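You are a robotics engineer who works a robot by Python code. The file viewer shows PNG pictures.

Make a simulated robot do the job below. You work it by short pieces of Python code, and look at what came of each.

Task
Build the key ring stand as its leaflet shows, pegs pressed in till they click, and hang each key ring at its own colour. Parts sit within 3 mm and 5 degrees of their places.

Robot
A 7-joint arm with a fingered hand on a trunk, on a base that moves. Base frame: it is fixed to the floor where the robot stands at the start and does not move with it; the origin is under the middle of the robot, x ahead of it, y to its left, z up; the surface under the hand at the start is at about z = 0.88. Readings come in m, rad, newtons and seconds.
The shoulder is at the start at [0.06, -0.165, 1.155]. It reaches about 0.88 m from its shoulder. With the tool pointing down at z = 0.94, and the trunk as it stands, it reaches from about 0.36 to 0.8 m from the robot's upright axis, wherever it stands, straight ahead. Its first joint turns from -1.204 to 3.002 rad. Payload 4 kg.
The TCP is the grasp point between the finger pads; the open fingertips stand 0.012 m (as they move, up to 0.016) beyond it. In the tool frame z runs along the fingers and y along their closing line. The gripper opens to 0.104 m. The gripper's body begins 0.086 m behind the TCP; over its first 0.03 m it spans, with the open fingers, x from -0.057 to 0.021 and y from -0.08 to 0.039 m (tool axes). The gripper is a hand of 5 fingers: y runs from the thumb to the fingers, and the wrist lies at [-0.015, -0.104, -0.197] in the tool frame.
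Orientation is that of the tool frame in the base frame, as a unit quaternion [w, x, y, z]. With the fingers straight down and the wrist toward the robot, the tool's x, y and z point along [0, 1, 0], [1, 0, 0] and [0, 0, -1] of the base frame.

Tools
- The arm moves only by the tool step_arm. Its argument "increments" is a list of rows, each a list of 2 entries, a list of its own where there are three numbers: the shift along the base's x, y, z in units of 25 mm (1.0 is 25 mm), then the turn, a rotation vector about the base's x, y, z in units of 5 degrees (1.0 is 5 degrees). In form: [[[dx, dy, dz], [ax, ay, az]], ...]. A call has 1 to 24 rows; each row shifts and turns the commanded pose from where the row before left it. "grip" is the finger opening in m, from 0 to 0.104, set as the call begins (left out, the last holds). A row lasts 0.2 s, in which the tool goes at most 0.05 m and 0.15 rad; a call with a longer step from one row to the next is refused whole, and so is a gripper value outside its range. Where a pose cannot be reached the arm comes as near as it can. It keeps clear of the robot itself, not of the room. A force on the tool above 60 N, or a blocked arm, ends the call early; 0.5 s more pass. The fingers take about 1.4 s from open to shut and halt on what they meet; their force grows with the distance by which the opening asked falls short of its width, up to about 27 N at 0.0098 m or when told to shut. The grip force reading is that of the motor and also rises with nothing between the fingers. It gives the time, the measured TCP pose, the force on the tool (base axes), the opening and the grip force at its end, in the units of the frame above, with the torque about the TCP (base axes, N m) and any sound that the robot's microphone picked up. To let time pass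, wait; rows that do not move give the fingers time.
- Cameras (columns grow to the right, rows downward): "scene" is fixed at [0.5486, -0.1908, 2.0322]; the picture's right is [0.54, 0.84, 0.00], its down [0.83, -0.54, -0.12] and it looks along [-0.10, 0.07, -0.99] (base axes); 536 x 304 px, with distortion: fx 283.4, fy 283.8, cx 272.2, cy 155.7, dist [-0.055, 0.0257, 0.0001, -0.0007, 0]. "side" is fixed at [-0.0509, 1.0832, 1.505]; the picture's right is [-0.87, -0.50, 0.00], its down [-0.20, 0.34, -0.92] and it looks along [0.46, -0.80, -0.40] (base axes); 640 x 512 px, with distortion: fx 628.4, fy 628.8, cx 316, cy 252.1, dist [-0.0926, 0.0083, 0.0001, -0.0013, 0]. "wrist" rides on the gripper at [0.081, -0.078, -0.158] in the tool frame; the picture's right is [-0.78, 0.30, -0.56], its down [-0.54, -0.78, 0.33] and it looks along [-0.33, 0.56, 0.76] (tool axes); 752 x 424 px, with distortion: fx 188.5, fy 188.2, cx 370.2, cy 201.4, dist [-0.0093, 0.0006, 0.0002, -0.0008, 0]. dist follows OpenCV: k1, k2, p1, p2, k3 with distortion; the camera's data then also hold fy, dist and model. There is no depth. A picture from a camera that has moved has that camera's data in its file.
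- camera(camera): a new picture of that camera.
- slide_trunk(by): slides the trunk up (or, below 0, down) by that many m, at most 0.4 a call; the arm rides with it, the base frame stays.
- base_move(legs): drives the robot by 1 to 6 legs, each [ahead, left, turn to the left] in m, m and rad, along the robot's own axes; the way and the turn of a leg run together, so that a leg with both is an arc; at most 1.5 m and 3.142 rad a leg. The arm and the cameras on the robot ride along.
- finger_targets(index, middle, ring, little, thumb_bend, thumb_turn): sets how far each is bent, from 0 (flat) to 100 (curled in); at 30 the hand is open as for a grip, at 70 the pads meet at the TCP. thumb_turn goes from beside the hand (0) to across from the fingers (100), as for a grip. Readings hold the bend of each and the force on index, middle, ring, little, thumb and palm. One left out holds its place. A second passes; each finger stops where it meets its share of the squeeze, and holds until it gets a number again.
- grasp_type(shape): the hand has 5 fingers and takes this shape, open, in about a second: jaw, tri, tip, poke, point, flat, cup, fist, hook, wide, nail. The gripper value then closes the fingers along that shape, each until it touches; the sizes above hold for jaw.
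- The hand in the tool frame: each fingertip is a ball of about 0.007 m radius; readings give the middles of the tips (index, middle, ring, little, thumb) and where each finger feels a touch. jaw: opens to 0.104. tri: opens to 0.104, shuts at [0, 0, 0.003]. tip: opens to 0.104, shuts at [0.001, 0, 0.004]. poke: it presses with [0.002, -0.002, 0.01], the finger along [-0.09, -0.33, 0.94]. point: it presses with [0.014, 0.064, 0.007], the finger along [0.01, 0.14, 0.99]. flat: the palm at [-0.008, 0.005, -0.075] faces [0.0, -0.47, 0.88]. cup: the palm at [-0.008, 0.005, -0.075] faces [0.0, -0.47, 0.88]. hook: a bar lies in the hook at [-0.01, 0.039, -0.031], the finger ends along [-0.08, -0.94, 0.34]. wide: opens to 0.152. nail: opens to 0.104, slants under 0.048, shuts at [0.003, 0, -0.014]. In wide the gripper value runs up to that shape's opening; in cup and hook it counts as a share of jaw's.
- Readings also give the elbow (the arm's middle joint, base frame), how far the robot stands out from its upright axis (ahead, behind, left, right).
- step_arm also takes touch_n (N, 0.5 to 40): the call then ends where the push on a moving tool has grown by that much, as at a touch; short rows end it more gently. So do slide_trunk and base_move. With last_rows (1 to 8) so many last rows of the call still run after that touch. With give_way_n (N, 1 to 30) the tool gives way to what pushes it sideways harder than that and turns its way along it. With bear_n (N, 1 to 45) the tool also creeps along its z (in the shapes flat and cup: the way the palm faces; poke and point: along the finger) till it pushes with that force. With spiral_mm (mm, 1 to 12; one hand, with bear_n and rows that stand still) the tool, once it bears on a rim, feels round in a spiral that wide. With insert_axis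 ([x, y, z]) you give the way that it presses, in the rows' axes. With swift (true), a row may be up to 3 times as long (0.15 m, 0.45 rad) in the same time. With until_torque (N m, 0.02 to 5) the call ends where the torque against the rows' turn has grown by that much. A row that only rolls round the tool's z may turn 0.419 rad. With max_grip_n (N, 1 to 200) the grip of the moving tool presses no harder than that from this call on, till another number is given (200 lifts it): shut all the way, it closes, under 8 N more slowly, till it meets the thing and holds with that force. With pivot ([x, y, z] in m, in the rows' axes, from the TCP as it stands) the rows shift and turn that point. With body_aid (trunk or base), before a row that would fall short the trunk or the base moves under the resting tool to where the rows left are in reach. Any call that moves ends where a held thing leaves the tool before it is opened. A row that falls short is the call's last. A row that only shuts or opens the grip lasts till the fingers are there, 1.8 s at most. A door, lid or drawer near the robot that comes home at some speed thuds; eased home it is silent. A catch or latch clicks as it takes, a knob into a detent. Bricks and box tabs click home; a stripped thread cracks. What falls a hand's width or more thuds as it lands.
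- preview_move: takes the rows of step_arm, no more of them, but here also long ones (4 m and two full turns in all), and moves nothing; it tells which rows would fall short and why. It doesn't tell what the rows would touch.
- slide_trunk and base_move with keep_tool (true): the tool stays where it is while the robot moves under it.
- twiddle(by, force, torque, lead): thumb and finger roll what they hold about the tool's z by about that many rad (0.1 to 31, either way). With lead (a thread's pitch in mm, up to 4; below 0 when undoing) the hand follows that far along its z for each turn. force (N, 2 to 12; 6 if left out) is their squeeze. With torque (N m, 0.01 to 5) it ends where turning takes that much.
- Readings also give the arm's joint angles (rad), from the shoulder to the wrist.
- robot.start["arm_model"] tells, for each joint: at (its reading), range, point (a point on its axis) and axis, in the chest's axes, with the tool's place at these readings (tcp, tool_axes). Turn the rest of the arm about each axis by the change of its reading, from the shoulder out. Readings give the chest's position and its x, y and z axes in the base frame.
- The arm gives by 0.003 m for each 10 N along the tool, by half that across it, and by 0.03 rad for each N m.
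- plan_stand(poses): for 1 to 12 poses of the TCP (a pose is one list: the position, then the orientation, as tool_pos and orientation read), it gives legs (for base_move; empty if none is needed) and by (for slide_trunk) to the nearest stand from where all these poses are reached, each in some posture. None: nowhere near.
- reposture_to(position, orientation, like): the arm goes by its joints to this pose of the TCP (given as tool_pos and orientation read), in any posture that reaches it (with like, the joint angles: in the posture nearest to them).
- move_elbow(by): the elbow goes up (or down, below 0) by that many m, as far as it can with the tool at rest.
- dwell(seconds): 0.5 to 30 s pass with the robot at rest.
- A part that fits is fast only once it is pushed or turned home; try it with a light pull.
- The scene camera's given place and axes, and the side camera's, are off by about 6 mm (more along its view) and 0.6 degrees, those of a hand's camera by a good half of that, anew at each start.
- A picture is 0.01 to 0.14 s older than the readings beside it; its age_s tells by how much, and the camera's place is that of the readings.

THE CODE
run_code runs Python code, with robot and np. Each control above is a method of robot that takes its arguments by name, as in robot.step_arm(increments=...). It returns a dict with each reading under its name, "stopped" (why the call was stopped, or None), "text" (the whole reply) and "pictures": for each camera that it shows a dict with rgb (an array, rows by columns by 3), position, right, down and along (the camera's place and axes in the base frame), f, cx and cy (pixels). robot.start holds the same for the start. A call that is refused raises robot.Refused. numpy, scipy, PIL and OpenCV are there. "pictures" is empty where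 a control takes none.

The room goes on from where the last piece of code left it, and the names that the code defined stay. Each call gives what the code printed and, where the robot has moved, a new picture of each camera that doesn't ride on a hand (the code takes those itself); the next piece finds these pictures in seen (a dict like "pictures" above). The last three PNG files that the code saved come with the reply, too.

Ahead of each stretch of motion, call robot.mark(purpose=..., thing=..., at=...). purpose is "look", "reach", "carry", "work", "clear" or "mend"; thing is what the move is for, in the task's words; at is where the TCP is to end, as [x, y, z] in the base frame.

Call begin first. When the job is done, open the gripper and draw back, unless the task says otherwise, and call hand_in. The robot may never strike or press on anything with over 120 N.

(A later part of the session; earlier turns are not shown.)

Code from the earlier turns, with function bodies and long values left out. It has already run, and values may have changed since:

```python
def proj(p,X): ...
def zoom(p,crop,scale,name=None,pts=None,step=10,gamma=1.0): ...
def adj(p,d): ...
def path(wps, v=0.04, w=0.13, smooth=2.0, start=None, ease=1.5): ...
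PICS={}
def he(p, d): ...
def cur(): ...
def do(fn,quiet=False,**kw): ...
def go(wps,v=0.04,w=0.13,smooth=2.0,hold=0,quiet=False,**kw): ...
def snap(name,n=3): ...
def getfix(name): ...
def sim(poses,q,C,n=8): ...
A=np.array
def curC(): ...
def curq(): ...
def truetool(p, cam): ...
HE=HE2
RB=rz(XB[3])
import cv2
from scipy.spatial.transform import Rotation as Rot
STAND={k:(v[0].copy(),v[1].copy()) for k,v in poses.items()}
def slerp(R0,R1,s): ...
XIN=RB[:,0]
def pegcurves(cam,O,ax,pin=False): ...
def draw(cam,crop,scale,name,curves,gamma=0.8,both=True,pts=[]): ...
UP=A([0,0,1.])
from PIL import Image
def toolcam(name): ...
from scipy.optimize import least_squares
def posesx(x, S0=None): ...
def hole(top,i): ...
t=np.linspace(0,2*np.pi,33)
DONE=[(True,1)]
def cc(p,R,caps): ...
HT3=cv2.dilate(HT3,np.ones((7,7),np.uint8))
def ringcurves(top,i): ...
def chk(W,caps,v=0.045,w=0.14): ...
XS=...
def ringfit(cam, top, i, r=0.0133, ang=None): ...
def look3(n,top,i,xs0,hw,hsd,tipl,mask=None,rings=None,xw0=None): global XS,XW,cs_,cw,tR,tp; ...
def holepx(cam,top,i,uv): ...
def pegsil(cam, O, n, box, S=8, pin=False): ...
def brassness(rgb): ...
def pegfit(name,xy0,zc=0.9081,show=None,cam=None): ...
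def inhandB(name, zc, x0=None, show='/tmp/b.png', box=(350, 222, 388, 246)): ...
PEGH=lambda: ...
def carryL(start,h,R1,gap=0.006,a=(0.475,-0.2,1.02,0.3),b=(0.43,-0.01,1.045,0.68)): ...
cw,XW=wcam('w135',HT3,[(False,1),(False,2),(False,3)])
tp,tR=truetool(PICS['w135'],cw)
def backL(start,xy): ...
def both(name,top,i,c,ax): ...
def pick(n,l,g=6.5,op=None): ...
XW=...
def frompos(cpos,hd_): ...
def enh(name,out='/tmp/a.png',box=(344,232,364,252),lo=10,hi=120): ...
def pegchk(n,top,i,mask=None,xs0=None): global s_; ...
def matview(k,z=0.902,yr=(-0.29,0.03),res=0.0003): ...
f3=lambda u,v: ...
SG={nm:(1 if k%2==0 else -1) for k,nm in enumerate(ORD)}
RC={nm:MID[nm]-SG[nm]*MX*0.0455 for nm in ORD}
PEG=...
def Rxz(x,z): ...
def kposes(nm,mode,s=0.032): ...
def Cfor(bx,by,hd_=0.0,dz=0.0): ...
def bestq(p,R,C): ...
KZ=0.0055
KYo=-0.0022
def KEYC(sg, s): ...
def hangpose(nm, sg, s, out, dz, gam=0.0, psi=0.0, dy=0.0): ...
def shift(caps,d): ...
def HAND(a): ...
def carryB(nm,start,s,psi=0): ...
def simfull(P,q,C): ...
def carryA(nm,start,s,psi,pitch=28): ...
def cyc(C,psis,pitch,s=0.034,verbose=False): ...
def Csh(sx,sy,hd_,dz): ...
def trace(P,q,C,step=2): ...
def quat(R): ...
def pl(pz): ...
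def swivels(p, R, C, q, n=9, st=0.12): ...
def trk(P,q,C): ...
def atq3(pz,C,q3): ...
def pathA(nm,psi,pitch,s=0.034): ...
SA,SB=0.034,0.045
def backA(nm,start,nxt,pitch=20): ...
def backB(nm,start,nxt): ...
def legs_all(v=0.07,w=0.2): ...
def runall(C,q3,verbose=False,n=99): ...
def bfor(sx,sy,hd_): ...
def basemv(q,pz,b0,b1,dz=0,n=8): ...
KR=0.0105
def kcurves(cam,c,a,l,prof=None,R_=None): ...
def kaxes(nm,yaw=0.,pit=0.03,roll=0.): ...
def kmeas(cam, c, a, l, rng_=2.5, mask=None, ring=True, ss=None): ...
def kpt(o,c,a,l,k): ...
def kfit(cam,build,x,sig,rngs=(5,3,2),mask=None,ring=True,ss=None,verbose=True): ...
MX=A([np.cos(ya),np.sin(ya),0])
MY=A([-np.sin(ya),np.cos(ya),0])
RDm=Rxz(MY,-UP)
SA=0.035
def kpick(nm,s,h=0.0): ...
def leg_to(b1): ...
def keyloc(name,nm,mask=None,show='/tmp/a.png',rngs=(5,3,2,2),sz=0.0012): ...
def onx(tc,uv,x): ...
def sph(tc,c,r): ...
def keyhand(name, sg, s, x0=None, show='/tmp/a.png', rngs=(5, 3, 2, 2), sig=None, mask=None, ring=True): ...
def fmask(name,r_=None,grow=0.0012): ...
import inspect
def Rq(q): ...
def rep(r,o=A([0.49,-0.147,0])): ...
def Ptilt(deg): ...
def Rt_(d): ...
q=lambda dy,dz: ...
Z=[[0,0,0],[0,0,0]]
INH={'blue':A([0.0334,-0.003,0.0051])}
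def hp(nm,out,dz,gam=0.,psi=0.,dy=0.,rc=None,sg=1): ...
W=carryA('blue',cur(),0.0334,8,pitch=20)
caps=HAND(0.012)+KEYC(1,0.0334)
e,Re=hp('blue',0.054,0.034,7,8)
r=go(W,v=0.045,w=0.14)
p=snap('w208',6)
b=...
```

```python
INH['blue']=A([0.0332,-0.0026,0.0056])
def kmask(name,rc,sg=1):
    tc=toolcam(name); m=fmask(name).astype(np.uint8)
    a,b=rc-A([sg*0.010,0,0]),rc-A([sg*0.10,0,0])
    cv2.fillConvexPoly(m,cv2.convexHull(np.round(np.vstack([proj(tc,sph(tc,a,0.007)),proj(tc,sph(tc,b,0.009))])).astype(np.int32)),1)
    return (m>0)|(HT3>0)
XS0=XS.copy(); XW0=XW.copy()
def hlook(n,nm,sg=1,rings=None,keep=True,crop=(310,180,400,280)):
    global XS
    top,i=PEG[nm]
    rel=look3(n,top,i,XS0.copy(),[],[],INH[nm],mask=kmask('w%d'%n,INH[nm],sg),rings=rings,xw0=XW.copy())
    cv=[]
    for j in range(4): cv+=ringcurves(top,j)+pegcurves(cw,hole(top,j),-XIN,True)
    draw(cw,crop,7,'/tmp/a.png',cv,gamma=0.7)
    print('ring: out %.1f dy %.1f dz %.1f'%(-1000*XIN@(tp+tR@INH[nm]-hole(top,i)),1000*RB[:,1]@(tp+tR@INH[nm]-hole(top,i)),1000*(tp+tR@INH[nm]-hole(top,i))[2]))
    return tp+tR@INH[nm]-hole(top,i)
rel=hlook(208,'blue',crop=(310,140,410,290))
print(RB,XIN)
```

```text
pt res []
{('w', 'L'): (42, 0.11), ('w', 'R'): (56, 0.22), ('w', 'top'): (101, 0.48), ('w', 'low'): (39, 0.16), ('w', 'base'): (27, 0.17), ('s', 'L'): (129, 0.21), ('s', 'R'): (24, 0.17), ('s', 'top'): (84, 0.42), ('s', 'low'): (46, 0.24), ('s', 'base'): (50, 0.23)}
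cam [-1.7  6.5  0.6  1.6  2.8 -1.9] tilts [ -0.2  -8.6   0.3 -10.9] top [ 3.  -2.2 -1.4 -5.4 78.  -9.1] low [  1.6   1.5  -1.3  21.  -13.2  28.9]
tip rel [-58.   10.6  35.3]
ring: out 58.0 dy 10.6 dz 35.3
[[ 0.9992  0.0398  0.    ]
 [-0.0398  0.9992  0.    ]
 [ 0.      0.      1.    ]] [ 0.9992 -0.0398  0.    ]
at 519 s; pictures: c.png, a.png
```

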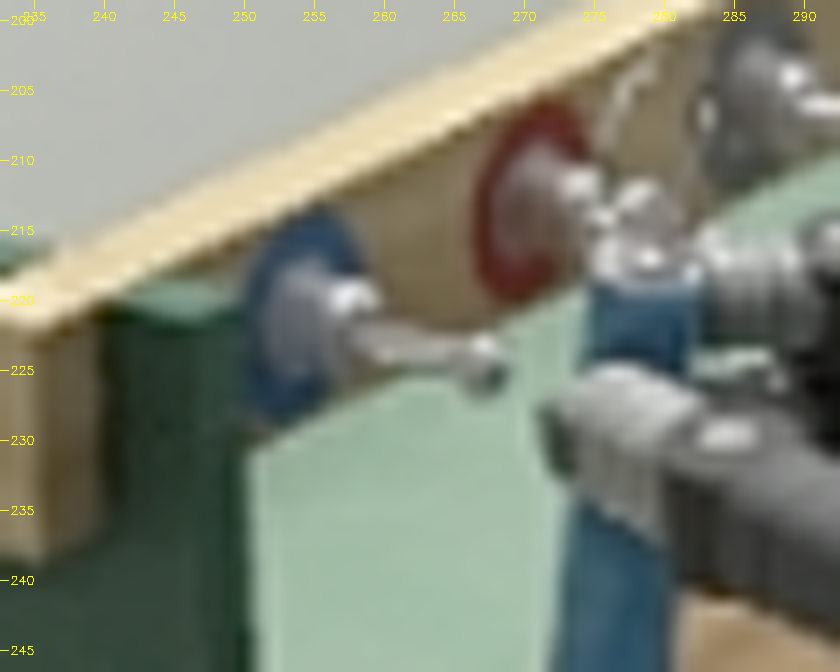

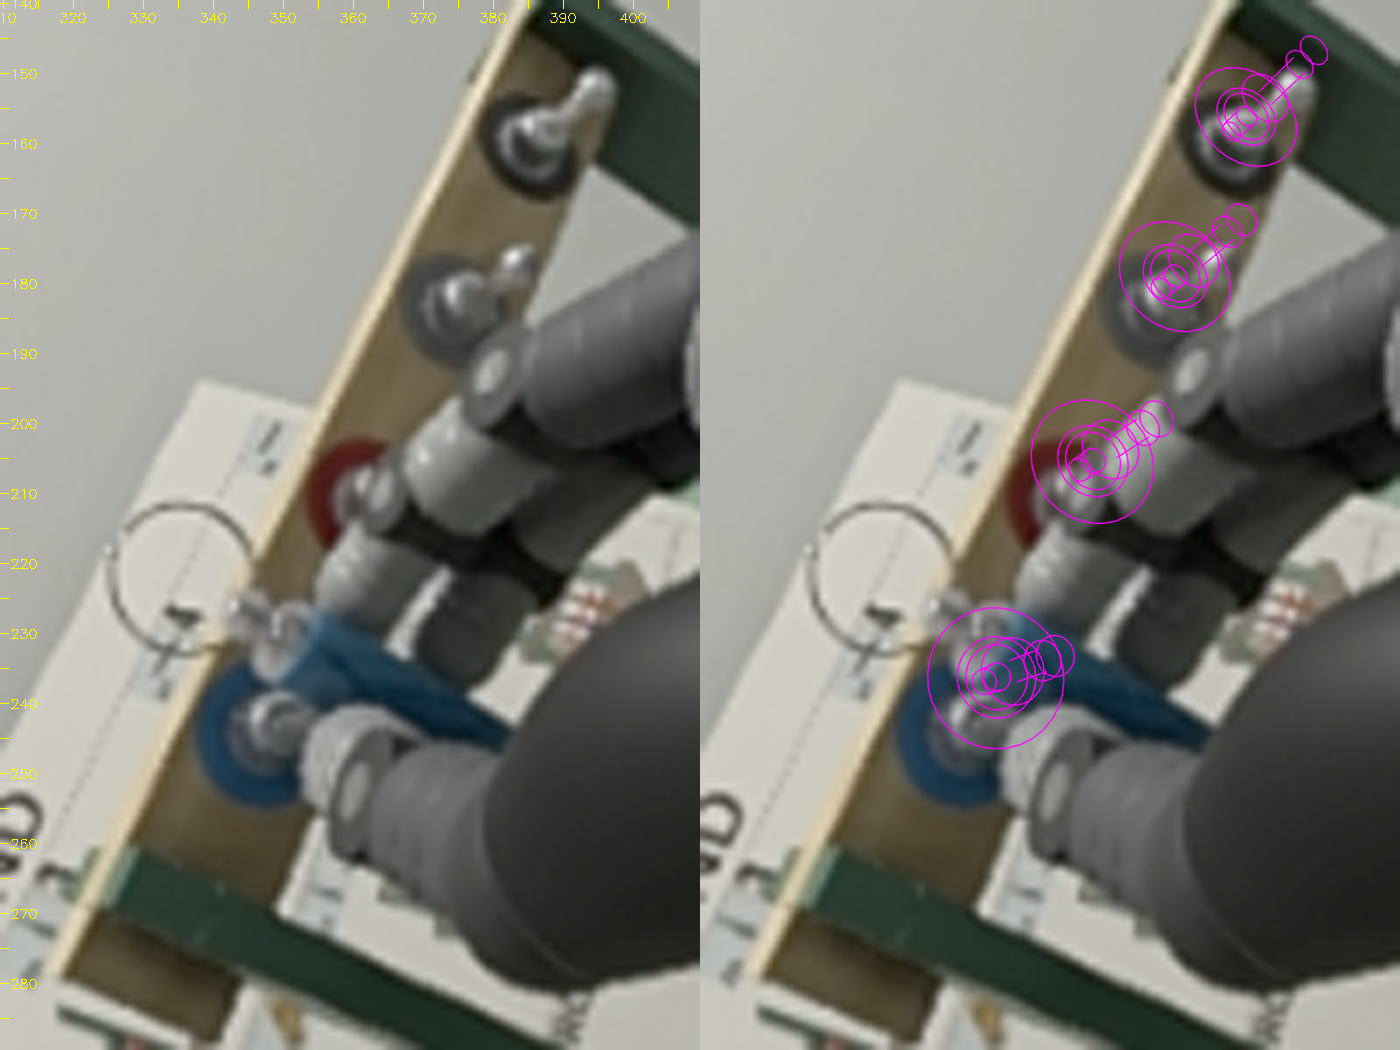

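```python
STAND.update(posesx(XS0)); XS=XS0.copy()
def seed(name,obs):
    w0=he(PICS[name],HE)
    f=lambda d:np.r_[np.concatenate([(proj(adj(w0,d),P_)-A(u))/0.5 for P_,u in obs]),d/A([0.005]*3+[0.004]*3)]
    s=least_squares(f,np.zeros(6),x_scale=0.003); print('seed',np.round(s.x*1000,1),np.round(s.fun[:2*len(obs)]*0.5,1)); return s.x
XW=seed('w208',[(hole(True,0),(347.3,244.6)),(hole(True,1),(361.5,210.8)),(hole(True,2),(374.6,183.8)),(hole(True,3),(385.2,160.3))])
rel=hlook(208,'blue',crop=(310,140,410,290))
```

```text
seed [-1.  -5.1 -1.3  0.2  0.2 -1.2] [-0.2 -0.5  0.4  0.7 -0.1 -0.   0.  -0.2]
pt res []
{('w', 'L'): (115, 0.27), ('w', 'R'): (90, 0.15), ('w', 'top'): (108, 0.08), ('w', 'low'): (66, 0.14), ('w', 'base'): (42, 0.16), ('s', 'L'): (133, 0.19), ('s', 'R'): (32, 0.27), ('s', 'top'): (77, 0.12), ('s', 'low'): (49, 0.27), ('s', 'base'): (50, 0.23)}
cam [-1.4 -3.6  0.3  3.   2.8 -3.8] tilts [-0.7  0.6  0.3  1.8] top [  0.6  -0.1  -0.3  -0.9 -68.5  -2.9] low [ -0.1  -0.5  -0.1   1.1 -27.3   2. ]
tip rel [-54.5  -1.9  33.5]
ring: out 54.5 dy -1.9 dz 33.5
at 519 s; pictures: c.png, a.png
```

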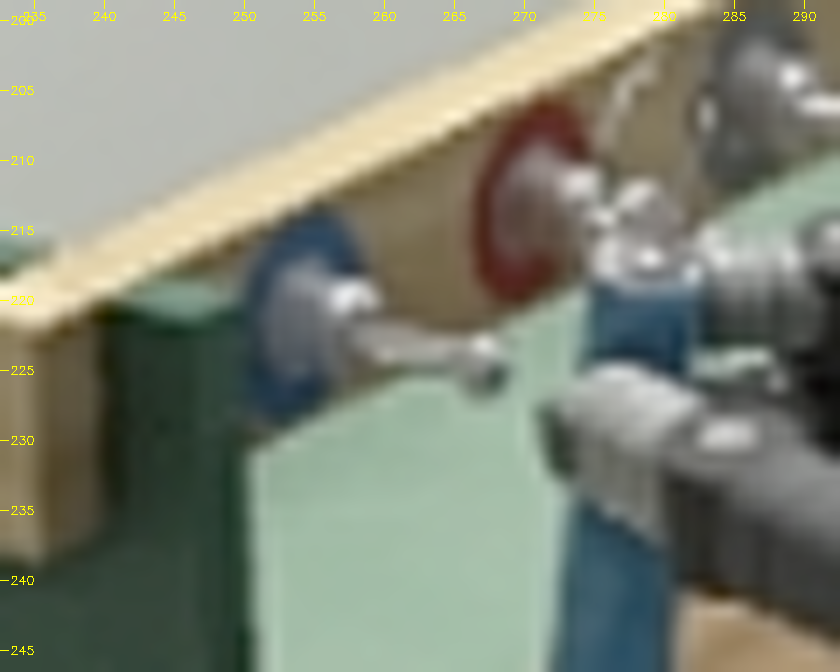

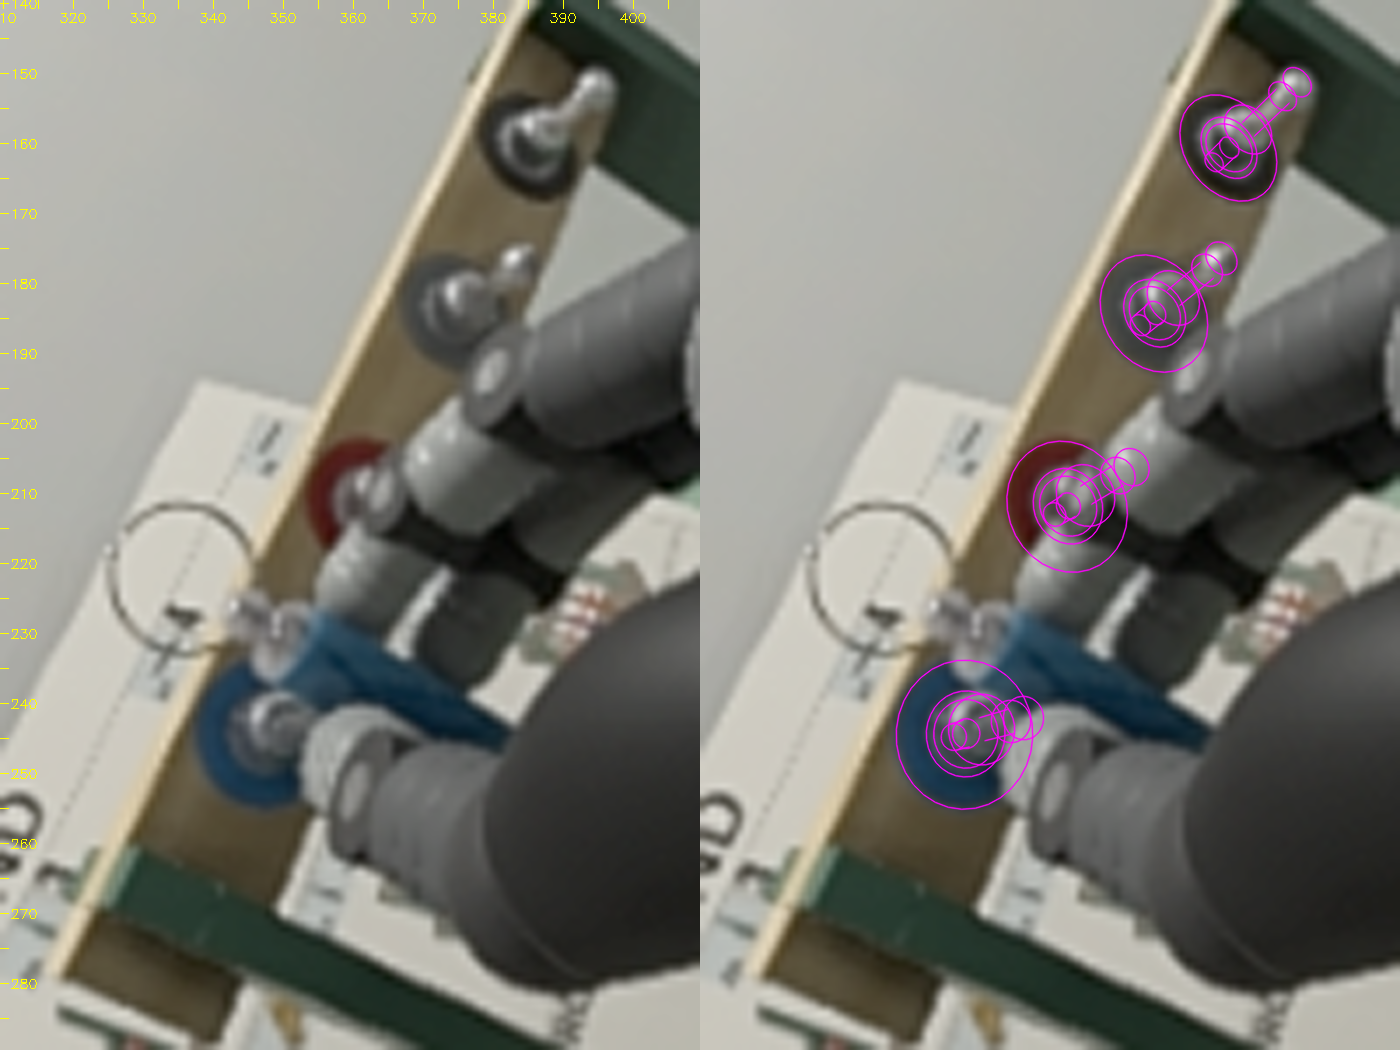

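```python
def KEYC2(rc,sg=1):
    d=A(rc)-A([sg*0.035,KYo,KZ]); return shift(KEYC(sg,0.035),d)
def clr(nm,out,dz,gam,psi,a=0.012,dy=0,sg=1):
    pose=hp(nm,out,dz,gam,psi,dy,sg=sg); h=cc(*pose,HAND(a)); k=cc(*pose,KEYC2(INH[nm],sg))
    print('out %.0f dz %.0f gam %.0f'%(out*1000,dz*1000,gam),'hand',{k_:h[k_] for k_ in('sides','top','low','pegs','base')},'key',{k_:k[k_] for k_ in('sides','top','low','pegs','base')})
for a_ in [(0.048,0.022,7),(0.046,0.012,7),(0.043,0.004,6),(0.038,-0.001,4),(0.032,-0.001,2),(0.026,-0.001,0),(0.02,-0.001,-2),(0.015,-0.001,-4),(0.015,-0.0065,-4),(0.015,-0.0065,-2),(0.015,-0.0065,-6)]: clr('blue',*a_,8)
clr('blue',0.015,-0.0065,-4,8,a=0.02)
```

```text
out 48 dz 22 gam 7 hand {'sides': 28.3, 'top': 34.1, 'low': 31.0, 'pegs': 8.0, 'base': 136.6} key {'sides': 23.4, 'top': 35.3, 'low': 11.0, 'pegs': 7.2, 'base': 138.2}
out 46 dz 12 gam 7 hand {'sides': 26.5, 'top': 33.9, 'low': 25.0, 'pegs': 8.5, 'base': 126.5} key {'sides': 20.5, 'top': 34.9, 'low': 8.3, 'pegs': 6.7, 'base': 128.2}
out 43 dz 4 gam 6 hand {'sides': 24.4, 'top': 31.7, 'low': 21.0, 'pegs': 10.6, 'base': 119.9} key {'sides': 19.6, 'top': 33.5, 'low': 7.5, 'pegs': 6.0, 'base': 120.0}
out 38 dz -1 gam 4 hand {'sides': 21.3, 'top': 28.8, 'low': 16.6, 'pegs': 7.6, 'base': 117.9} key {'sides': 19.4, 'top': 29.9, 'low': 8.6, 'pegs': 6.5, 'base': 114.7}
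out 32 dz -1 gam 2 hand {'sides': 17.5, 'top': 23.9, 'low': 15.1, 'pegs': 9.4, 'base': 121.0} key {'sides': 20.3, 'top': 24.4, 'low': 11.9, 'pegs': 3.4, 'base': 114.5}
out 26 dz -1 gam 0 hand {'sides': 14.2, 'top': 19.0, 'low': 13.3, 'pegs': 11.3, 'base': 124.3} key {'sides': 21.0, 'top': 18.9, 'low': 15.2, 'pegs': 3.4, 'base': 114.4}
out 20 dz -1 gam -2 hand {'sides': 11.5, 'top': 14.4, 'low': 10.5, 'pegs': 12.4, 'base': 127.7} key {'sides': 18.2, 'top': 13.4, 'low': 18.5, 'pegs': 3.3, 'base': 114.5}
out 15 dz -1 gam -4 hand {'sides': 10.1, 'top': 10.8, 'low': 9.1, 'pegs': 13.6, 'base': 131.2} key {'sides': 17.1, 'top': 8.9, 'low': 20.8, 'pegs': 3.3, 'base': 114.7}
out 15 dz -6 gam -4 hand {'sides': 10.1, 'top': 14.4, 'low': 7.2, 'pegs': 8.4, 'base': 125.7} key {'sides': 17.1, 'top': 10.2, 'low': 20.7, 'pegs': -1.2, 'base': 109.2}
out 15 dz -6 gam -2 hand {'sides': 9.6, 'top': 13.9, 'low': 4.2, 'pegs': 5.8, 'base': 122.2} key {'sides': 17.1, 'top': 9.7, 'low': 23.4, 'pegs': -1.2, 'base': 109.0}
out 15 dz -6 gam -6 hand {'sides': 10.6, 'top': 14.9, 'low': 10.1, 'pegs': 11.2, 'base': 129.4} key {'sides': 17.1, 'top': 10.6, 'low': 18.0, 'pegs': -1.3, 'base': 109.5}
out 15 dz -6 gam -4 hand {'sides': 3.5, 'top': 13.7, 'low': 7.2, 'pegs': 8.4, 'base': 125.7} key {'sides': 17.1, 'top': 10.2, 'low': 20.7, 'pegs': -1.2, 'base': 109.2}
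at 519 s; pictures: none, as the robot has not moved
```

```python
def settrue():
    global OFFP,OFFR
    pc,Rc=cur(); OFFR=Rc@tR.T; OFFP=pc-tp
    print('cmd-true',np.round(OFFP*1000,1),np.round(np.degrees(Rot.from_matrix(OFFR).as_rotvec()),2))
def hc(nm,out,dz,gam,psi,dy=0,f=1,sg=1):
    p_,R_=hp(nm,out,dz,gam,psi,dy,sg=sg); return (p_+OFFP,OFFR@R_,f)
settrue()
r=go([hc('blue',0.048,0.020,7,8),hc('blue',0.044,0.005,6,8),hc('blue',0.038,-0.001,4,8)],v=0.012,w=0.06,smooth=1.5); rep(r)
rel=hlook(209,'blue')
x,b=keyhand('w209',1,SA,x0=[-0.0016,-0.0024,0.0056,0,0.02,-0.14],mask=fmask('w209'),sig=[0.003,0.002,0.0015,0.03,0.04,0.3],rngs=(3,3,2,2),ring='any',show=None)
```

```text
cmd-true [0.4 1.6 0.8] [ 0.   -0.13  0.29]
t 520.0 | stopped None | tool_pos [0.4928, 0.2753, 1.0918] | ft_force [0.1, -1.2, -0.1] | moment [-0.01, 0.02, 0.0] | width 0.0119 | grip_force 7.3 | finger forces [2.5, 2.7, 0.0, 0.1, 4.8, 0.0] | joint angles [1.045, -0.024, -1.066, 1.276, -0.833, -1.892, 2.885] | elbow [0.2112, 0.0549, 0.9938]
    touch : [[0.0082, 0.0064, 0.0044], [-0.009, 0.0064, 0.0036], None, None, [0.001, -0.0074, 0.0046]]
   err mm [ 1.6  0.2 -2.1] deg [ 0.14 -0.02 -0.23]
   t 520.0 tilt -0.1 TCP (422.1,1091.8) w 0.0119 F [0.1, -1.2, -0.1] [2.5, 2.7, 0.0, 0.1, 4.8, 0.0]
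     tips (410.6,1101.6) (410.2,1084.0) (434.8,1091.8) tool [[11.6, 3.1], [12.2, 3.0], [-12.6, 2.6]] touch [(0, '(415.9,1100.3)'), (1, '(416.0,1083.1)'), (4, '(429.8,1093.1)')]
Traceback (most recent call last):
  File "code402", line 9, in <module>
    rel=hlook(209,'blue')
  File "code399", line 11, in hlook
    rel=look3(n,top,i,XS0.copy(),[],[],INH[nm],mask=kmask('w%d'%n,INH[nm],sg),rings=rings,xw0=XW.copy())
                                                    ~~~~~^^^^^^^^^^^^^^^^^^^^
  File "code399", line 3, in kmask
    tc=toolcam(name); m=fmask(name).astype(np.uint8)
  File "code142", line 2, in toolcam
    c=he(PICS[name],HE); pt,Rt=toolpose(PICS[name]); d=dict(c)
         ~~~~^^^^^^
KeyError: 'w209'
at 520 s; pictures: scene, side
```

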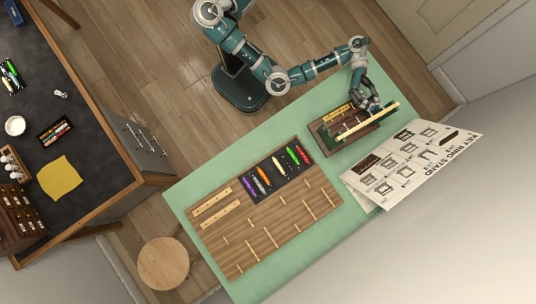

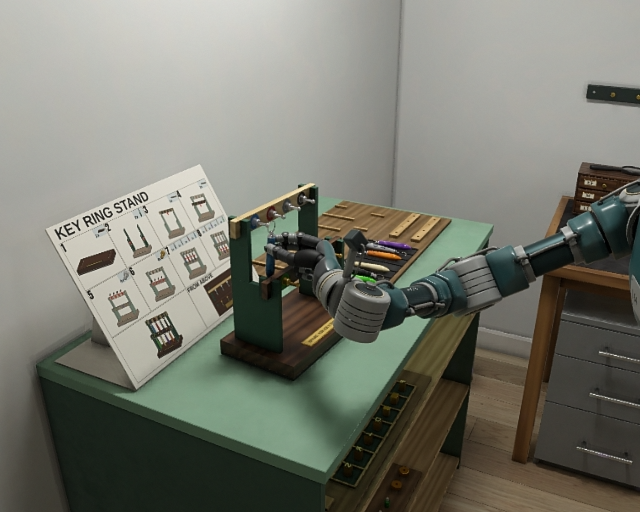

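```python
def hlook(n,nm,sg=1,rings=None,crop=(310,180,400,280)):
    top,i=PEG[nm]; wn='w%d'%n
    if wn not in PICS: snap(wn,6); PICS['s%d'%n]=getfix('s')
    rel=look3(n,top,i,XS0.copy(),[],[],INH[nm],mask=kmask(wn,INH[nm],sg),rings=rings,xw0=XW.copy())
    cv=[]
    for j in range(4): cv+=ringcurves(top,j)+pegcurves(cw,hole(top,j),-XIN,True)
    cv.append(tp+(tR@(INH[nm]+KR*np.c_[np.cos(t),np.sin(t),0*t]).T).T)
    draw(cw,crop,7,'/tmp/a.png',cv,gamma=0.7)
    d=tp+tR@INH[nm]-hole(top,i)
    print('ring: out %.1f dy %.1f dz %.1f'%(-1000*XIN@d,1000*RB[:,1]@d,1000*d[2])); return d
rel=hlook(209,'blue',crop=(300,170,390,260))
x,b=keyhand('w209',1,SA,x0=[-0.0016,-0.0024,0.0056,0,0.02,-0.14],mask=fmask('w209'),sig=[0.003,0.002,0.0015,0.03,0.04,0.3],rngs=(3,3,2,2),ring='any',show=None)
```

```text
pt res [[-0.01, 0.46], [-0.04, 0.49], [-0.06, 0.28], [-0.03, 0.09]]
{('w', 'L'): (140, 0.17), ('w', 'R'): (122, 0.14), ('w', 'top'): (147, 0.25), ('w', 'low'): (70, 0.14), ('w', 'base'): (54, 0.26), ('s', 'L'): (144, 0.2), ('s', 'R'): (45, 0.18), ('s', 'top'): (81, 0.21), ('s', 'low'): (29, 0.33), ('s', 'base'): (42, 0.22)}
cam [-1.5 -1.9  0.6 -1.   3.1 -1.1] tilts [0.5 1.1 2.1 2.3] top [ 0.7 -0.1 -0.6 -0.3 19.9 -5.7] low [  1.1  -0.6  -0.8   5.5 -24.9  10.5]
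tip rel [-38.   -0.3  -2. ]
ring: out 38.0 dy -0.3 dz -2.0
n body 4 ring 19, med res 0.22 px
w209 grip pt mm [-1.4 -2.6  5.5] yaw,pitch,roll deg [  0.3   0.9 -21. ] ring [33.6 -2.6  4.9]
at 520 s; pictures: c.png, a.png
```

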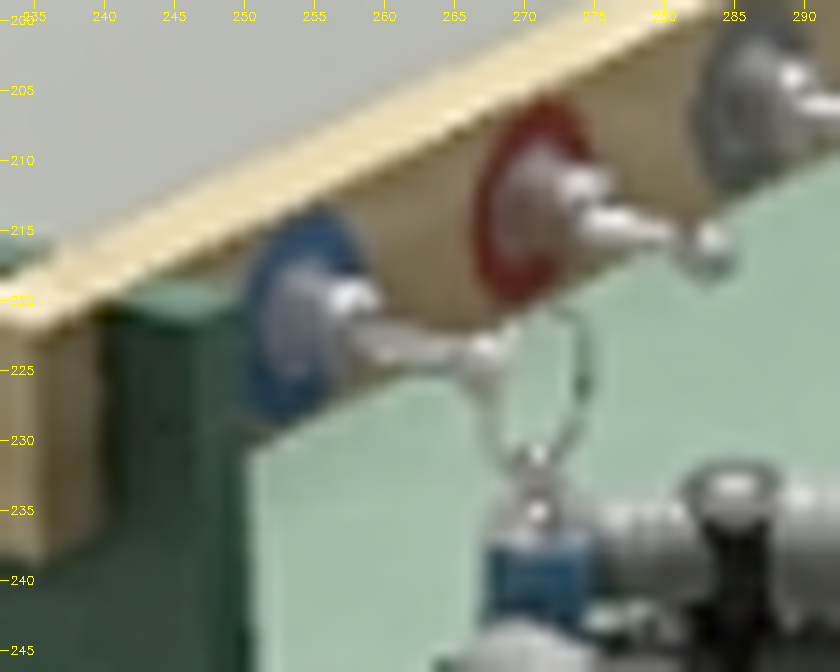

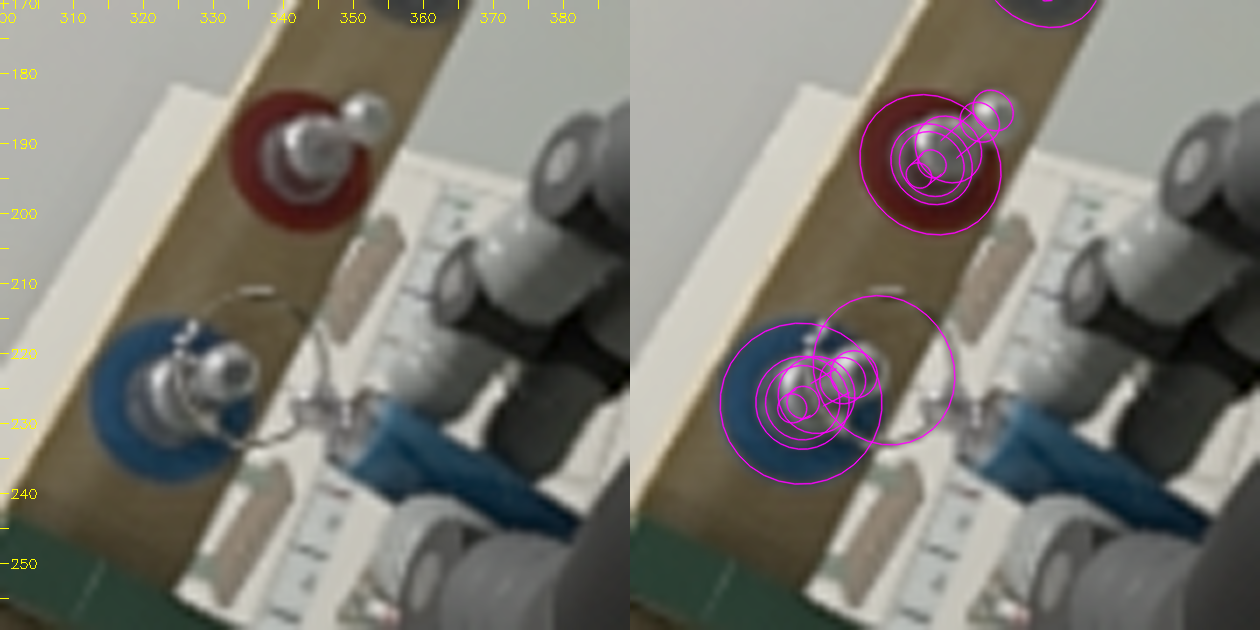

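```python
settrue()
r=go([hc('blue',0.026,-0.001,0,8),hc('blue',0.017,-0.0015,-3,8),hc('blue',0.0155,-0.0068,-4,8,f=0.6)],v=0.008,w=0.05,smooth=1.5); rep(r)
rel=hlook(210,'blue',crop=(300,170,390,260))
```

```text
cmd-true [0.1 1.9 1.9] [-0.08 -0.15  0.29]
t 521.6 | stopped None | tool_pos [0.5112, 0.2759, 1.0879] | ft_force [-0.8, 0.3, 0.3] | moment [0.0, -0.03, 0.0] | width 0.0119 | grip_force 6.9 | finger forces [2.5, 2.7, 0.0, 0.1, 4.7, 0.0] | joint angles [1.105, -0.024, -1.054, 1.243, -0.679, -1.902, 2.82] | elbow [0.2172, 0.0615, 1.0081]
    touch : [[0.0087, 0.0055, 0.0043], [-0.0086, 0.006, 0.0033], None, None, [0.0001, -0.0072, 0.005]]
   err mm [ 0.7  1.8 -0.5] deg [ 0.19  0.04 -0.11]
   t 521.6 tilt -0.1 TCP (422.1,1087.9) w 0.0119 F [-0.8, 0.3, 0.3] [2.5, 2.7, 0.0, 0.1, 4.7, 0.0]
     tips (410.8,1097.2) (410.2,1079.7) (434.9,1087.6) tool [[11.6, 3.1], [12.2, 3.0], [-12.6, 2.6]] touch [(0, '(417.0,1096.3)'), (1, '(416.4,1079.1)'), (4, '(429.7,1087.7)')]
pt res [[-0.02, 0.08], [-0.1, 0.3], [-0.12, 0.05], [-0.02, -0.15]]
{('w', 'L'): (156, 0.14), ('w', 'R'): (128, 0.16), ('w', 'top'): (151, 0.09), ('w', 'low'): (68, 0.19), ('w', 'base'): (56, 0.3), ('s', 'L'): (131, 0.19), ('s', 'R'): (39, 0.23), ('s', 'top'): (91, 0.11), ('s', 'low'): (29, 0.28), ('s', 'base'): (45, 0.23)}
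cam [-0.7 -2.7 -0.2 -0.3  3.6 -2.9] tilts [-0.8  1.5  0.7  2.8] top [ -0.2   0.1  -0.1  -0.5 -61.1  -2.8] low [  0.6  -0.5  -0.6   3.4 -17.    5.7]
tip rel [-14.7   0.3  -6.7]
ring: out 14.7 dy 0.3 dz -6.7
at 522 s; pictures: scene, side, c.png, a.png
```

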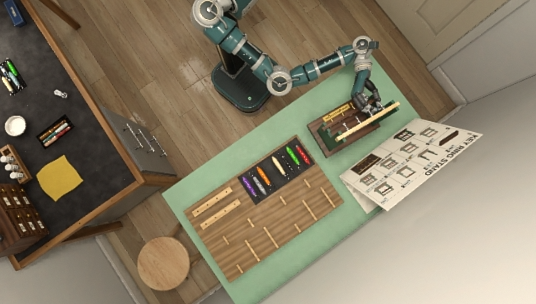

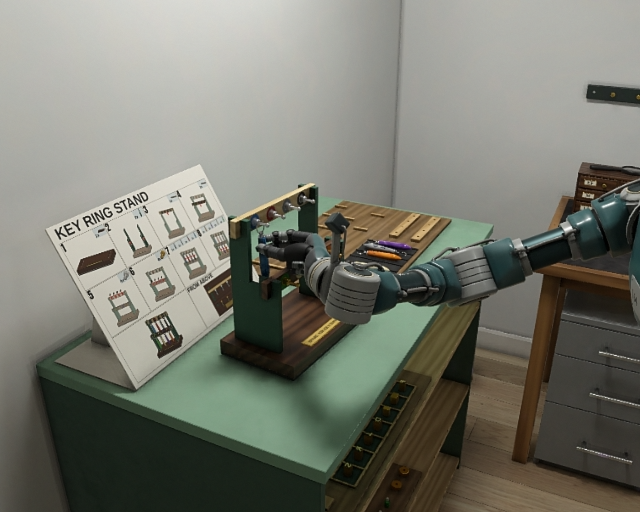

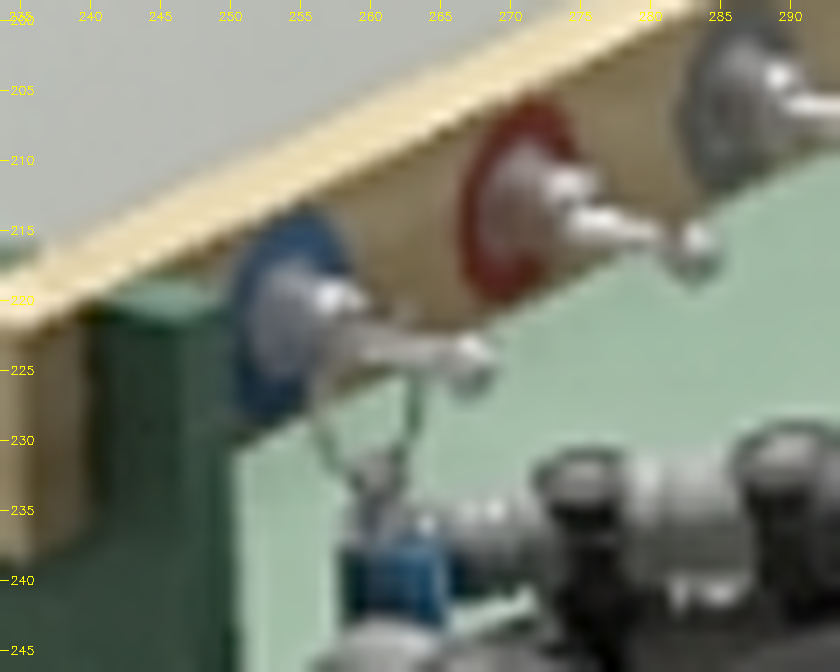

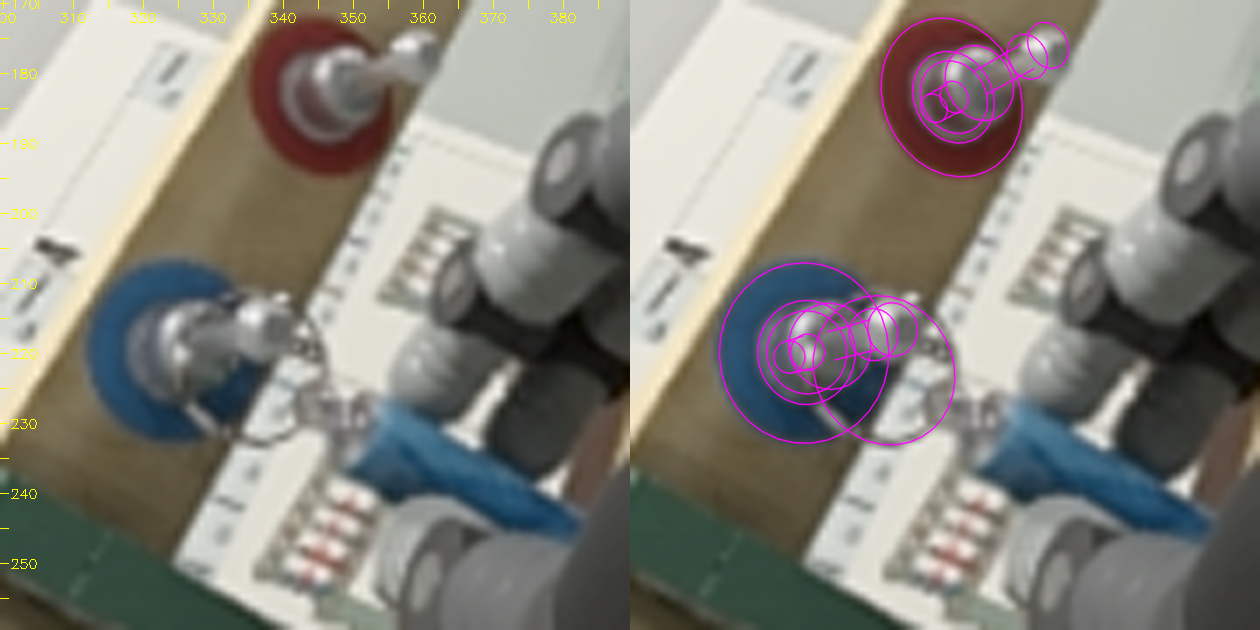

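```python
robot.mark(purpose='clear',thing='blue key ring',at=[float(x) for x in cur()[0]-XIN*0.035])
r=do('step_arm',increments=[Z,Z],grip=0.0175); rep(r)
rel=hlook(211,'blue',crop=(300,170,390,260))
```

```text
t 522.9 | stopped None | tool_pos [0.5111, 0.2758, 1.0877] | ft_force [-0.1, -0.7, -1.3] | moment [0.0, -0.01, 0.02] | width 0.0178 | grip_force 0.2 | finger forces [0.1, 0.1, 0.0, 0.1, 0.0, 0.1] | joint angles [1.105, -0.024, -1.054, 1.243, -0.679, -1.902, 2.82] | elbow [0.2172, 0.0615, 1.0081]
    mean force : [-0.02, -0.01, 0.18]
   t 522.9 tilt -0.1 TCP (422.0,1087.7) w 0.0178 F [-0.1, -0.7, -1.3] [0.1, 0.1, 0.0, 0.1, 0.0, 0.1]
     tips (408.0,1096.5) (407.5,1078.7) (438.1,1086.9) tool [[14.4, 4.3], [14.8, 3.0], [-15.9, 2.5]] touch []
pt res [[0.06, 0.12], [-0.07, 0.3], [0.17, 0.07], [-0.28, -0.14]]
{('w', 'L'): (140, 0.12), ('w', 'R'): (127, 0.16), ('w', 'top'): (151, 0.09), ('w', 'low'): (76, 0.14), ('w', 'base'): (45, 0.35), ('s', 'L'): (132, 0.19), ('s', 'R'): (39, 0.23), ('s', 'top'): (91, 0.11), ('s', 'low'): (28, 0.27), ('s', 'base'): (45, 0.22)}
cam [-0.7 -2.5 -0.2 -0.9  3.9 -3.1] tilts [-0.8  2.1  0.7  3.2] top [  0.1   0.1  -0.1  -1.2 -61.3  -3. ] low [  0.1  -0.6  -0.1  -0.  -13.1   1.1]
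tip rel [-15.1   0.3  -6.7]
ring: out 15.1 dy 0.3 dz -6.7
at 523 s; pictures: scene, side, c.png, a.png
```

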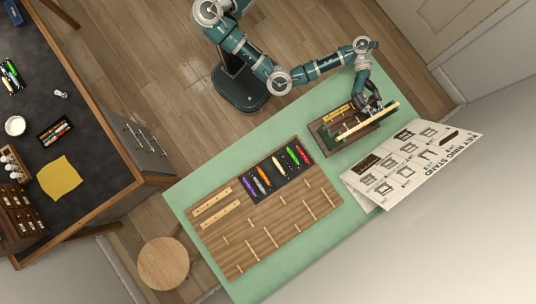

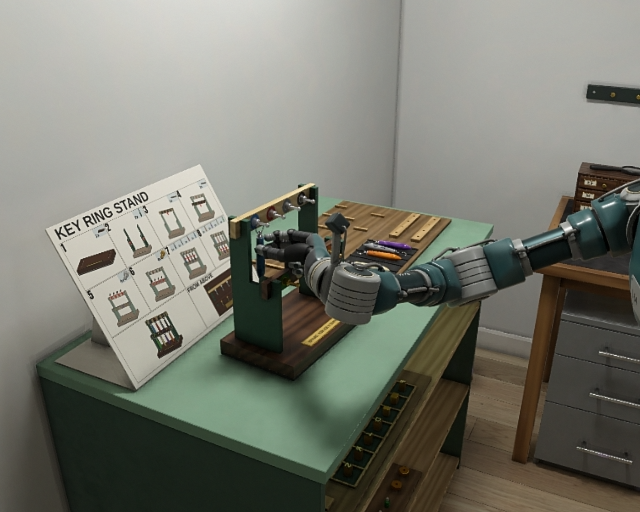

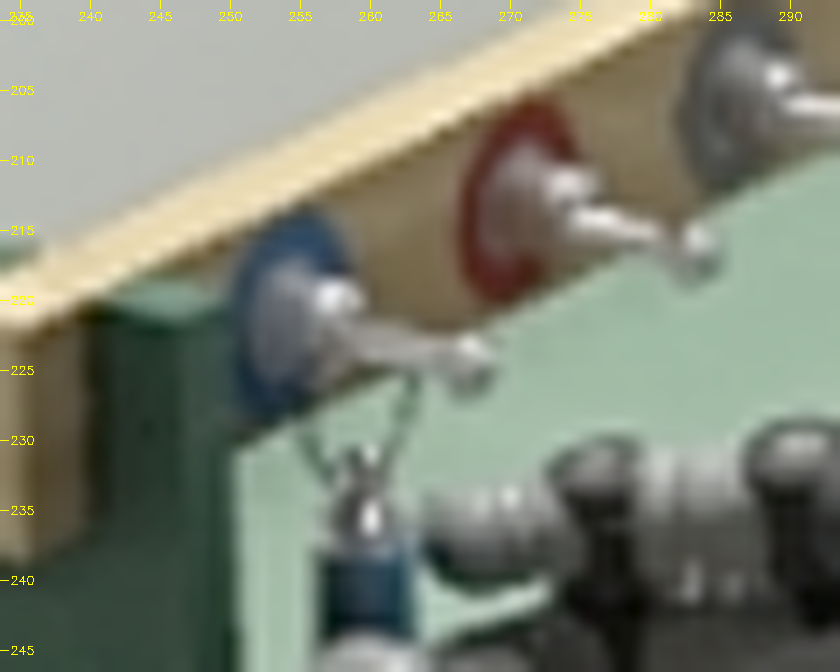

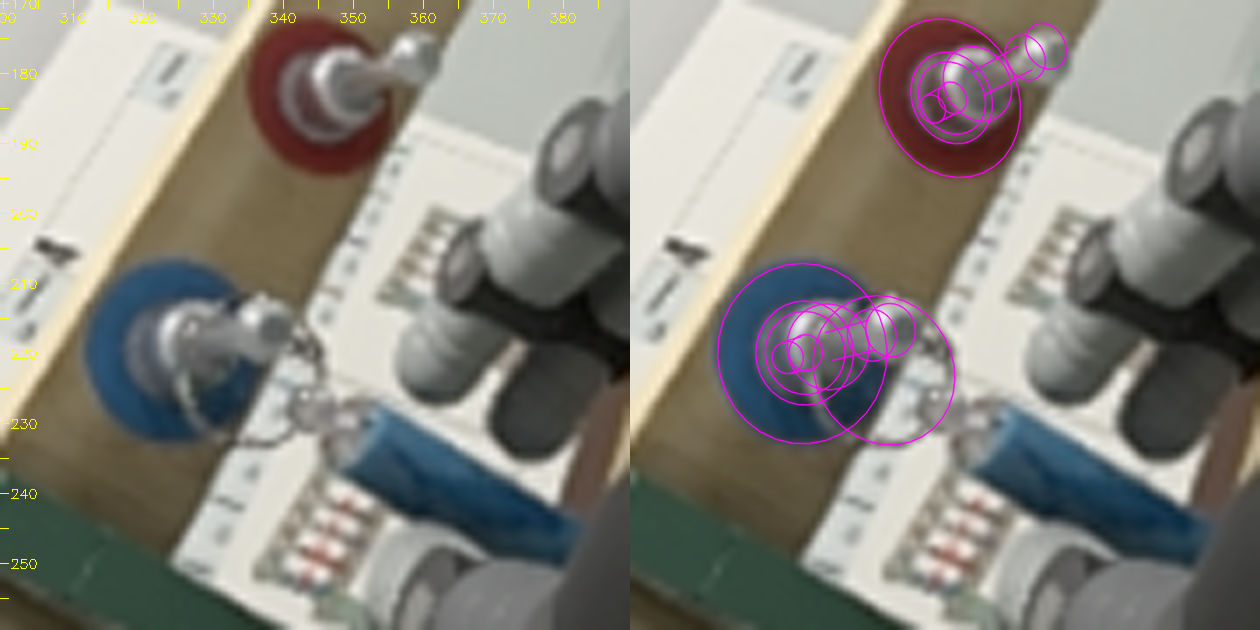

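```python
def kpick(nm,s,h=0.0):
    R=Ptilt(-1.4); ax_=RC[nm]+SG[nm]*MX*s+UP*0.03*s
    return ax_+UP*h-R@A([0,KYo,KZ]),R
for n_ in('w203','w204','w205'):
    keyloc(n_,'blue',mask=fmask(n_,PICS[n_]['r']),show=None)
W=backA('blue',cur(),'red')
for w_ in W: print(np.round(w_[0],3),np.round(w_[1][:,2],2))
oo,cl=chk(W,HAND(0.0175))
```

```text
n body 6 ring 21, med res 0.34 px
w203 blue ring [ 0.457  -0.1542  0.8978] x [ 2.6 -0.9 -0.6  6.4 34.8  5. ] grip point in tool [-2.5 -6.2  9.5] axis [-0.999 -0.001 -0.041]
n body 4 ring 18, med res 0.18 px
w204 blue ring [ 0.4551 -0.1537  0.8982] x [  0.6  -0.4  -0.2 -13.2  34.2 -26.2] grip point in tool [-1.5 -1.5  7.5] axis [-0.999 -0.025 -0.037]
n body 4 ring 17, med res 0.21 px
w205 blue ring [ 0.456  -0.16    0.8982] x [  1.6  -6.6  -0.2  12.6  35.6 -36.7] grip point in tool [-2.2 -2.4  5.6] axis [-0.999  0.001 -0.037]
[0.473 0.275 1.104] [ 0.99  0.1  -0.07]
[0.44  0.223 1.125] [ 0.93  0.24 -0.27]
[0.455 0.077 1.06 ] [ 0.34  0.01 -0.94]
[ 0.483 -0.002  0.955] [ 0.01 -0.02 -1.  ]
[ 0.483 -0.004  0.935] [ 0.   -0.02 -1.  ]
29 err 0.0019 margin 0.00 [0.058 0.064 0.203] [ 1.14  0.87 -0.85  1.18  1.72 -1.51 -1.08] elbow [ 0.214 -0.231  1.07 ]
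[8.4, 15.5, 22.2, 27.1, 35.5, 38.7, 32.9, 30.5, 31.1, 33.0, 29.1, 24.4, 17.6, 8.0, 6.0, 1.7, -5.0, -0.5, 2.3, 5.5, 7.8, 10.7, 15.4, 20.6, 26.4, 34.5, 41.5, 44.5, 39.9]
at 523 s; pictures: none, as the robot has not moved
```

```python
print([j['range'] for j in robot.start['arm_model']['joints']] if 'joints' in robot.start['arm_model'] else robot.start['arm_model'])
def det(W,caps,v=0.045,w=0.14,step=2):
    P=path(W,v=v,w=w); oo=sim([cur()]+P,curq(),curC(),n=2)
    print(len(P),'err %.4f margin %.2f'%(oo[1],oo[2]),np.round(oo[4],3))
    for k in range(0,len(P),step):
        c=cc(*P[k],caps); m=min(c,key=c.get); print(k,np.round(P[k][0],3),np.round(oo[0][k],2),m,c[m])
det(W,HAND(0.0175))
```

```text
{'at': [1.62001, 0.48834, -1.13534, 1.91445, -2.03593, 1.84481, -1.89787], 'range': [[-1.15192, 2.96706], [-0.40143, 2.56563], [-2.56563, 2.56563], [0.03491, 2.51327], [-2.86234, 2.86234], [-2.00713, 2.00713], [-3.00197, 3.00197]], 'point': [[0.0568, -0.0929, 0.0002], [0.0568, -0.1629, 0.0004], [0.1467, -0.2108, 0.0051], [0.3647, -0.3064, 0.0251], [0.3924, -0.2164, 0.0699], [0.4103, -0.0178, 0.157], [0.4436, -0.0179, 0.1132]], 'axis': [[0.0, -1.0, 0.0018], [0.0519, -0.0018, -0.9986], [0.8819, -0.4691, 0.0467], [-0.2447, -0.3708, 0.8959], [0.0823, 0.9127, 0.4003], [-0.7537, 0.3198, -0.5742], [0.6055, -0.002, -0.7958]], 'slides': [False, False, False, False, False, False, False], 'tcp': [0.5157, -0.0033, -0.0398], 'tool_axes': [[-0.0001, 1.0, -0.0026], [1.0, 0.0001, 0.0046], [0.0046, -0.0026, -1.0]]}
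29 err 0.0019 margin 0.00 [0.058 0.064 0.203]
0 [0.502 0.273 1.094] [ 1.1  -0.01 -1.06  1.28 -0.68 -1.92  2.8 ] sides 8.4
2 [0.467 0.262 1.109] [ 1.08  0.05 -1.07  1.49 -0.68 -2.01  2.64] pegs 22.2
4 [0.444 0.226 1.121] [ 1.04  0.2  -1.02  1.8  -0.62 -2.01  2.29] pegs 35.5
6 [0.443 0.197 1.114] [ 1.04  0.35 -0.99  1.96 -0.45 -1.96  2.07] pegs 32.9
8 [0.445 0.17  1.101] [ 1.04  0.49 -0.95  2.06 -0.23 -1.89  1.87] pegs 31.1
10 [0.448 0.143 1.089] [ 1.06  0.62 -0.9   2.11  0.   -1.81  1.66] pegs 29.1
12 [0.451 0.115 1.077] [ 1.09  0.73 -0.87  2.11  0.23 -1.73  1.43] sides 17.6
14 [0.454 0.088 1.065] [ 1.13  0.82 -0.86  2.07  0.44 -1.67  1.19] sides 6.0
16 [0.458 0.069 1.049] [ 1.11  0.92 -0.84  2.03  0.63 -1.5   0.93] low -5.0
18 [0.463 0.055 1.031] [ 1.07  1.03 -0.81  1.96  0.87 -1.25  0.62] low 2.3
20 [0.468 0.041 1.013] [ 1.06  1.07 -0.81  1.84  1.16 -1.12  0.22] low 7.8
22 [0.473 0.027 0.994] [ 1.06  1.06 -0.81  1.67  1.44 -1.14 -0.23] low 15.4
24 [0.478 0.013 0.976] [ 1.09  0.99 -0.81  1.47  1.63 -1.28 -0.63] low 26.4
26 [0.482 0.    0.955] [ 1.14  0.9  -0.84  1.26  1.71 -1.46 -0.96] low 41.5
28 [ 0.483 -0.004  0.935] [ 1.14  0.87 -0.85  1.18  1.72 -1.51 -1.08] table 39.9
at 523 s; pictures: none, as the robot has not moved
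```

```python
Rz=lambda d:Rot.from_rotvec(UP*np.radians(d)).as_matrix()
def backA(nm,start,nxt,pitch=20,yaw=(7,12)):
    p0,R0=start; s=SA if PEG[nxt][0] else SB; e,Re=kpick(nxt,s,0.03); Rm=Rot.from_rotvec(-MY*np.radians(pitch)).as_matrix()@RDm
    ym=min(0.6*e[1]+0.4*p0[1]-0.03,0.045)
    return [(p0-XIN*0.03+UP*0.011,Rz(yaw[0])@R0,0.6),(A([0.448,p0[1]-0.06,1.13]),Rz(yaw[1])@slerp(Rm,R0,0.8)),(A([0.445,ym,1.085]),Rm),(e+A([-0.002,0.002,0.03]),slerp(Re,Rm,0.05)),(e,Re,0.6)]
W=backA('blue',cur(),'red'); det(W,HAND(0.0175))
```

```text
29 err 0.0000 margin 0.10 [0.06  0.064 0.205]
0 [0.503 0.273 1.094] [ 1.1   0.   -1.06  1.3  -0.67 -1.9   2.8 ] sides 7.7
2 [0.474 0.263 1.108] [ 1.06  0.12 -1.07  1.58 -0.62 -1.91  2.66] pegs 17.6
4 [0.454 0.225 1.124] [ 1.06  0.33 -1.05  1.89 -0.46 -1.87  2.4 ] pegs 24.3
6 [0.448 0.189 1.124] [ 1.08  0.5  -1.    2.06 -0.24 -1.82  2.17] pegs 26.5
8 [0.447 0.156 1.115] [ 1.1   0.65 -0.96  2.14 -0.01 -1.76  1.96] pegs 29.2
10 [0.446 0.123 1.106] [ 1.15  0.78 -0.93  2.16  0.22 -1.69  1.73] pegs 25.6
12 [0.446 0.089 1.097] [ 1.2   0.89 -0.92  2.15  0.43 -1.64  1.47] sides 32.1
14 [0.445 0.056 1.088] [ 1.25  0.97 -0.93  2.11  0.61 -1.61  1.2 ] low 36.5
16 [0.449 0.039 1.07 ] [ 1.23  1.06 -0.92  2.07  0.77 -1.42  0.93] low 30.5
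18 [0.456 0.031 1.049] [ 1.19  1.14 -0.92  1.98  1.   -1.19  0.6 ] low 29.1
20 [0.462 0.022 1.028] [ 1.17  1.16 -0.92  1.84  1.28 -1.08  0.17] low 28.9
22 [0.469 0.014 1.006] [ 1.17  1.12 -0.92  1.67  1.54 -1.11 -0.27] low 27.8
24 [0.475 0.006 0.985] [ 1.18  1.03 -0.92  1.46  1.71 -1.26 -0.66] low 33.6
26 [ 0.481 -0.002  0.958] [ 1.2   0.93 -0.94  1.26  1.78 -1.43 -0.97] low 43.5
28 [ 0.483 -0.004  0.935] [ 1.19  0.9  -0.96  1.18  1.78 -1.47 -1.08] table 39.9
at 523 s; pictures: none, as the robot has not moved
```

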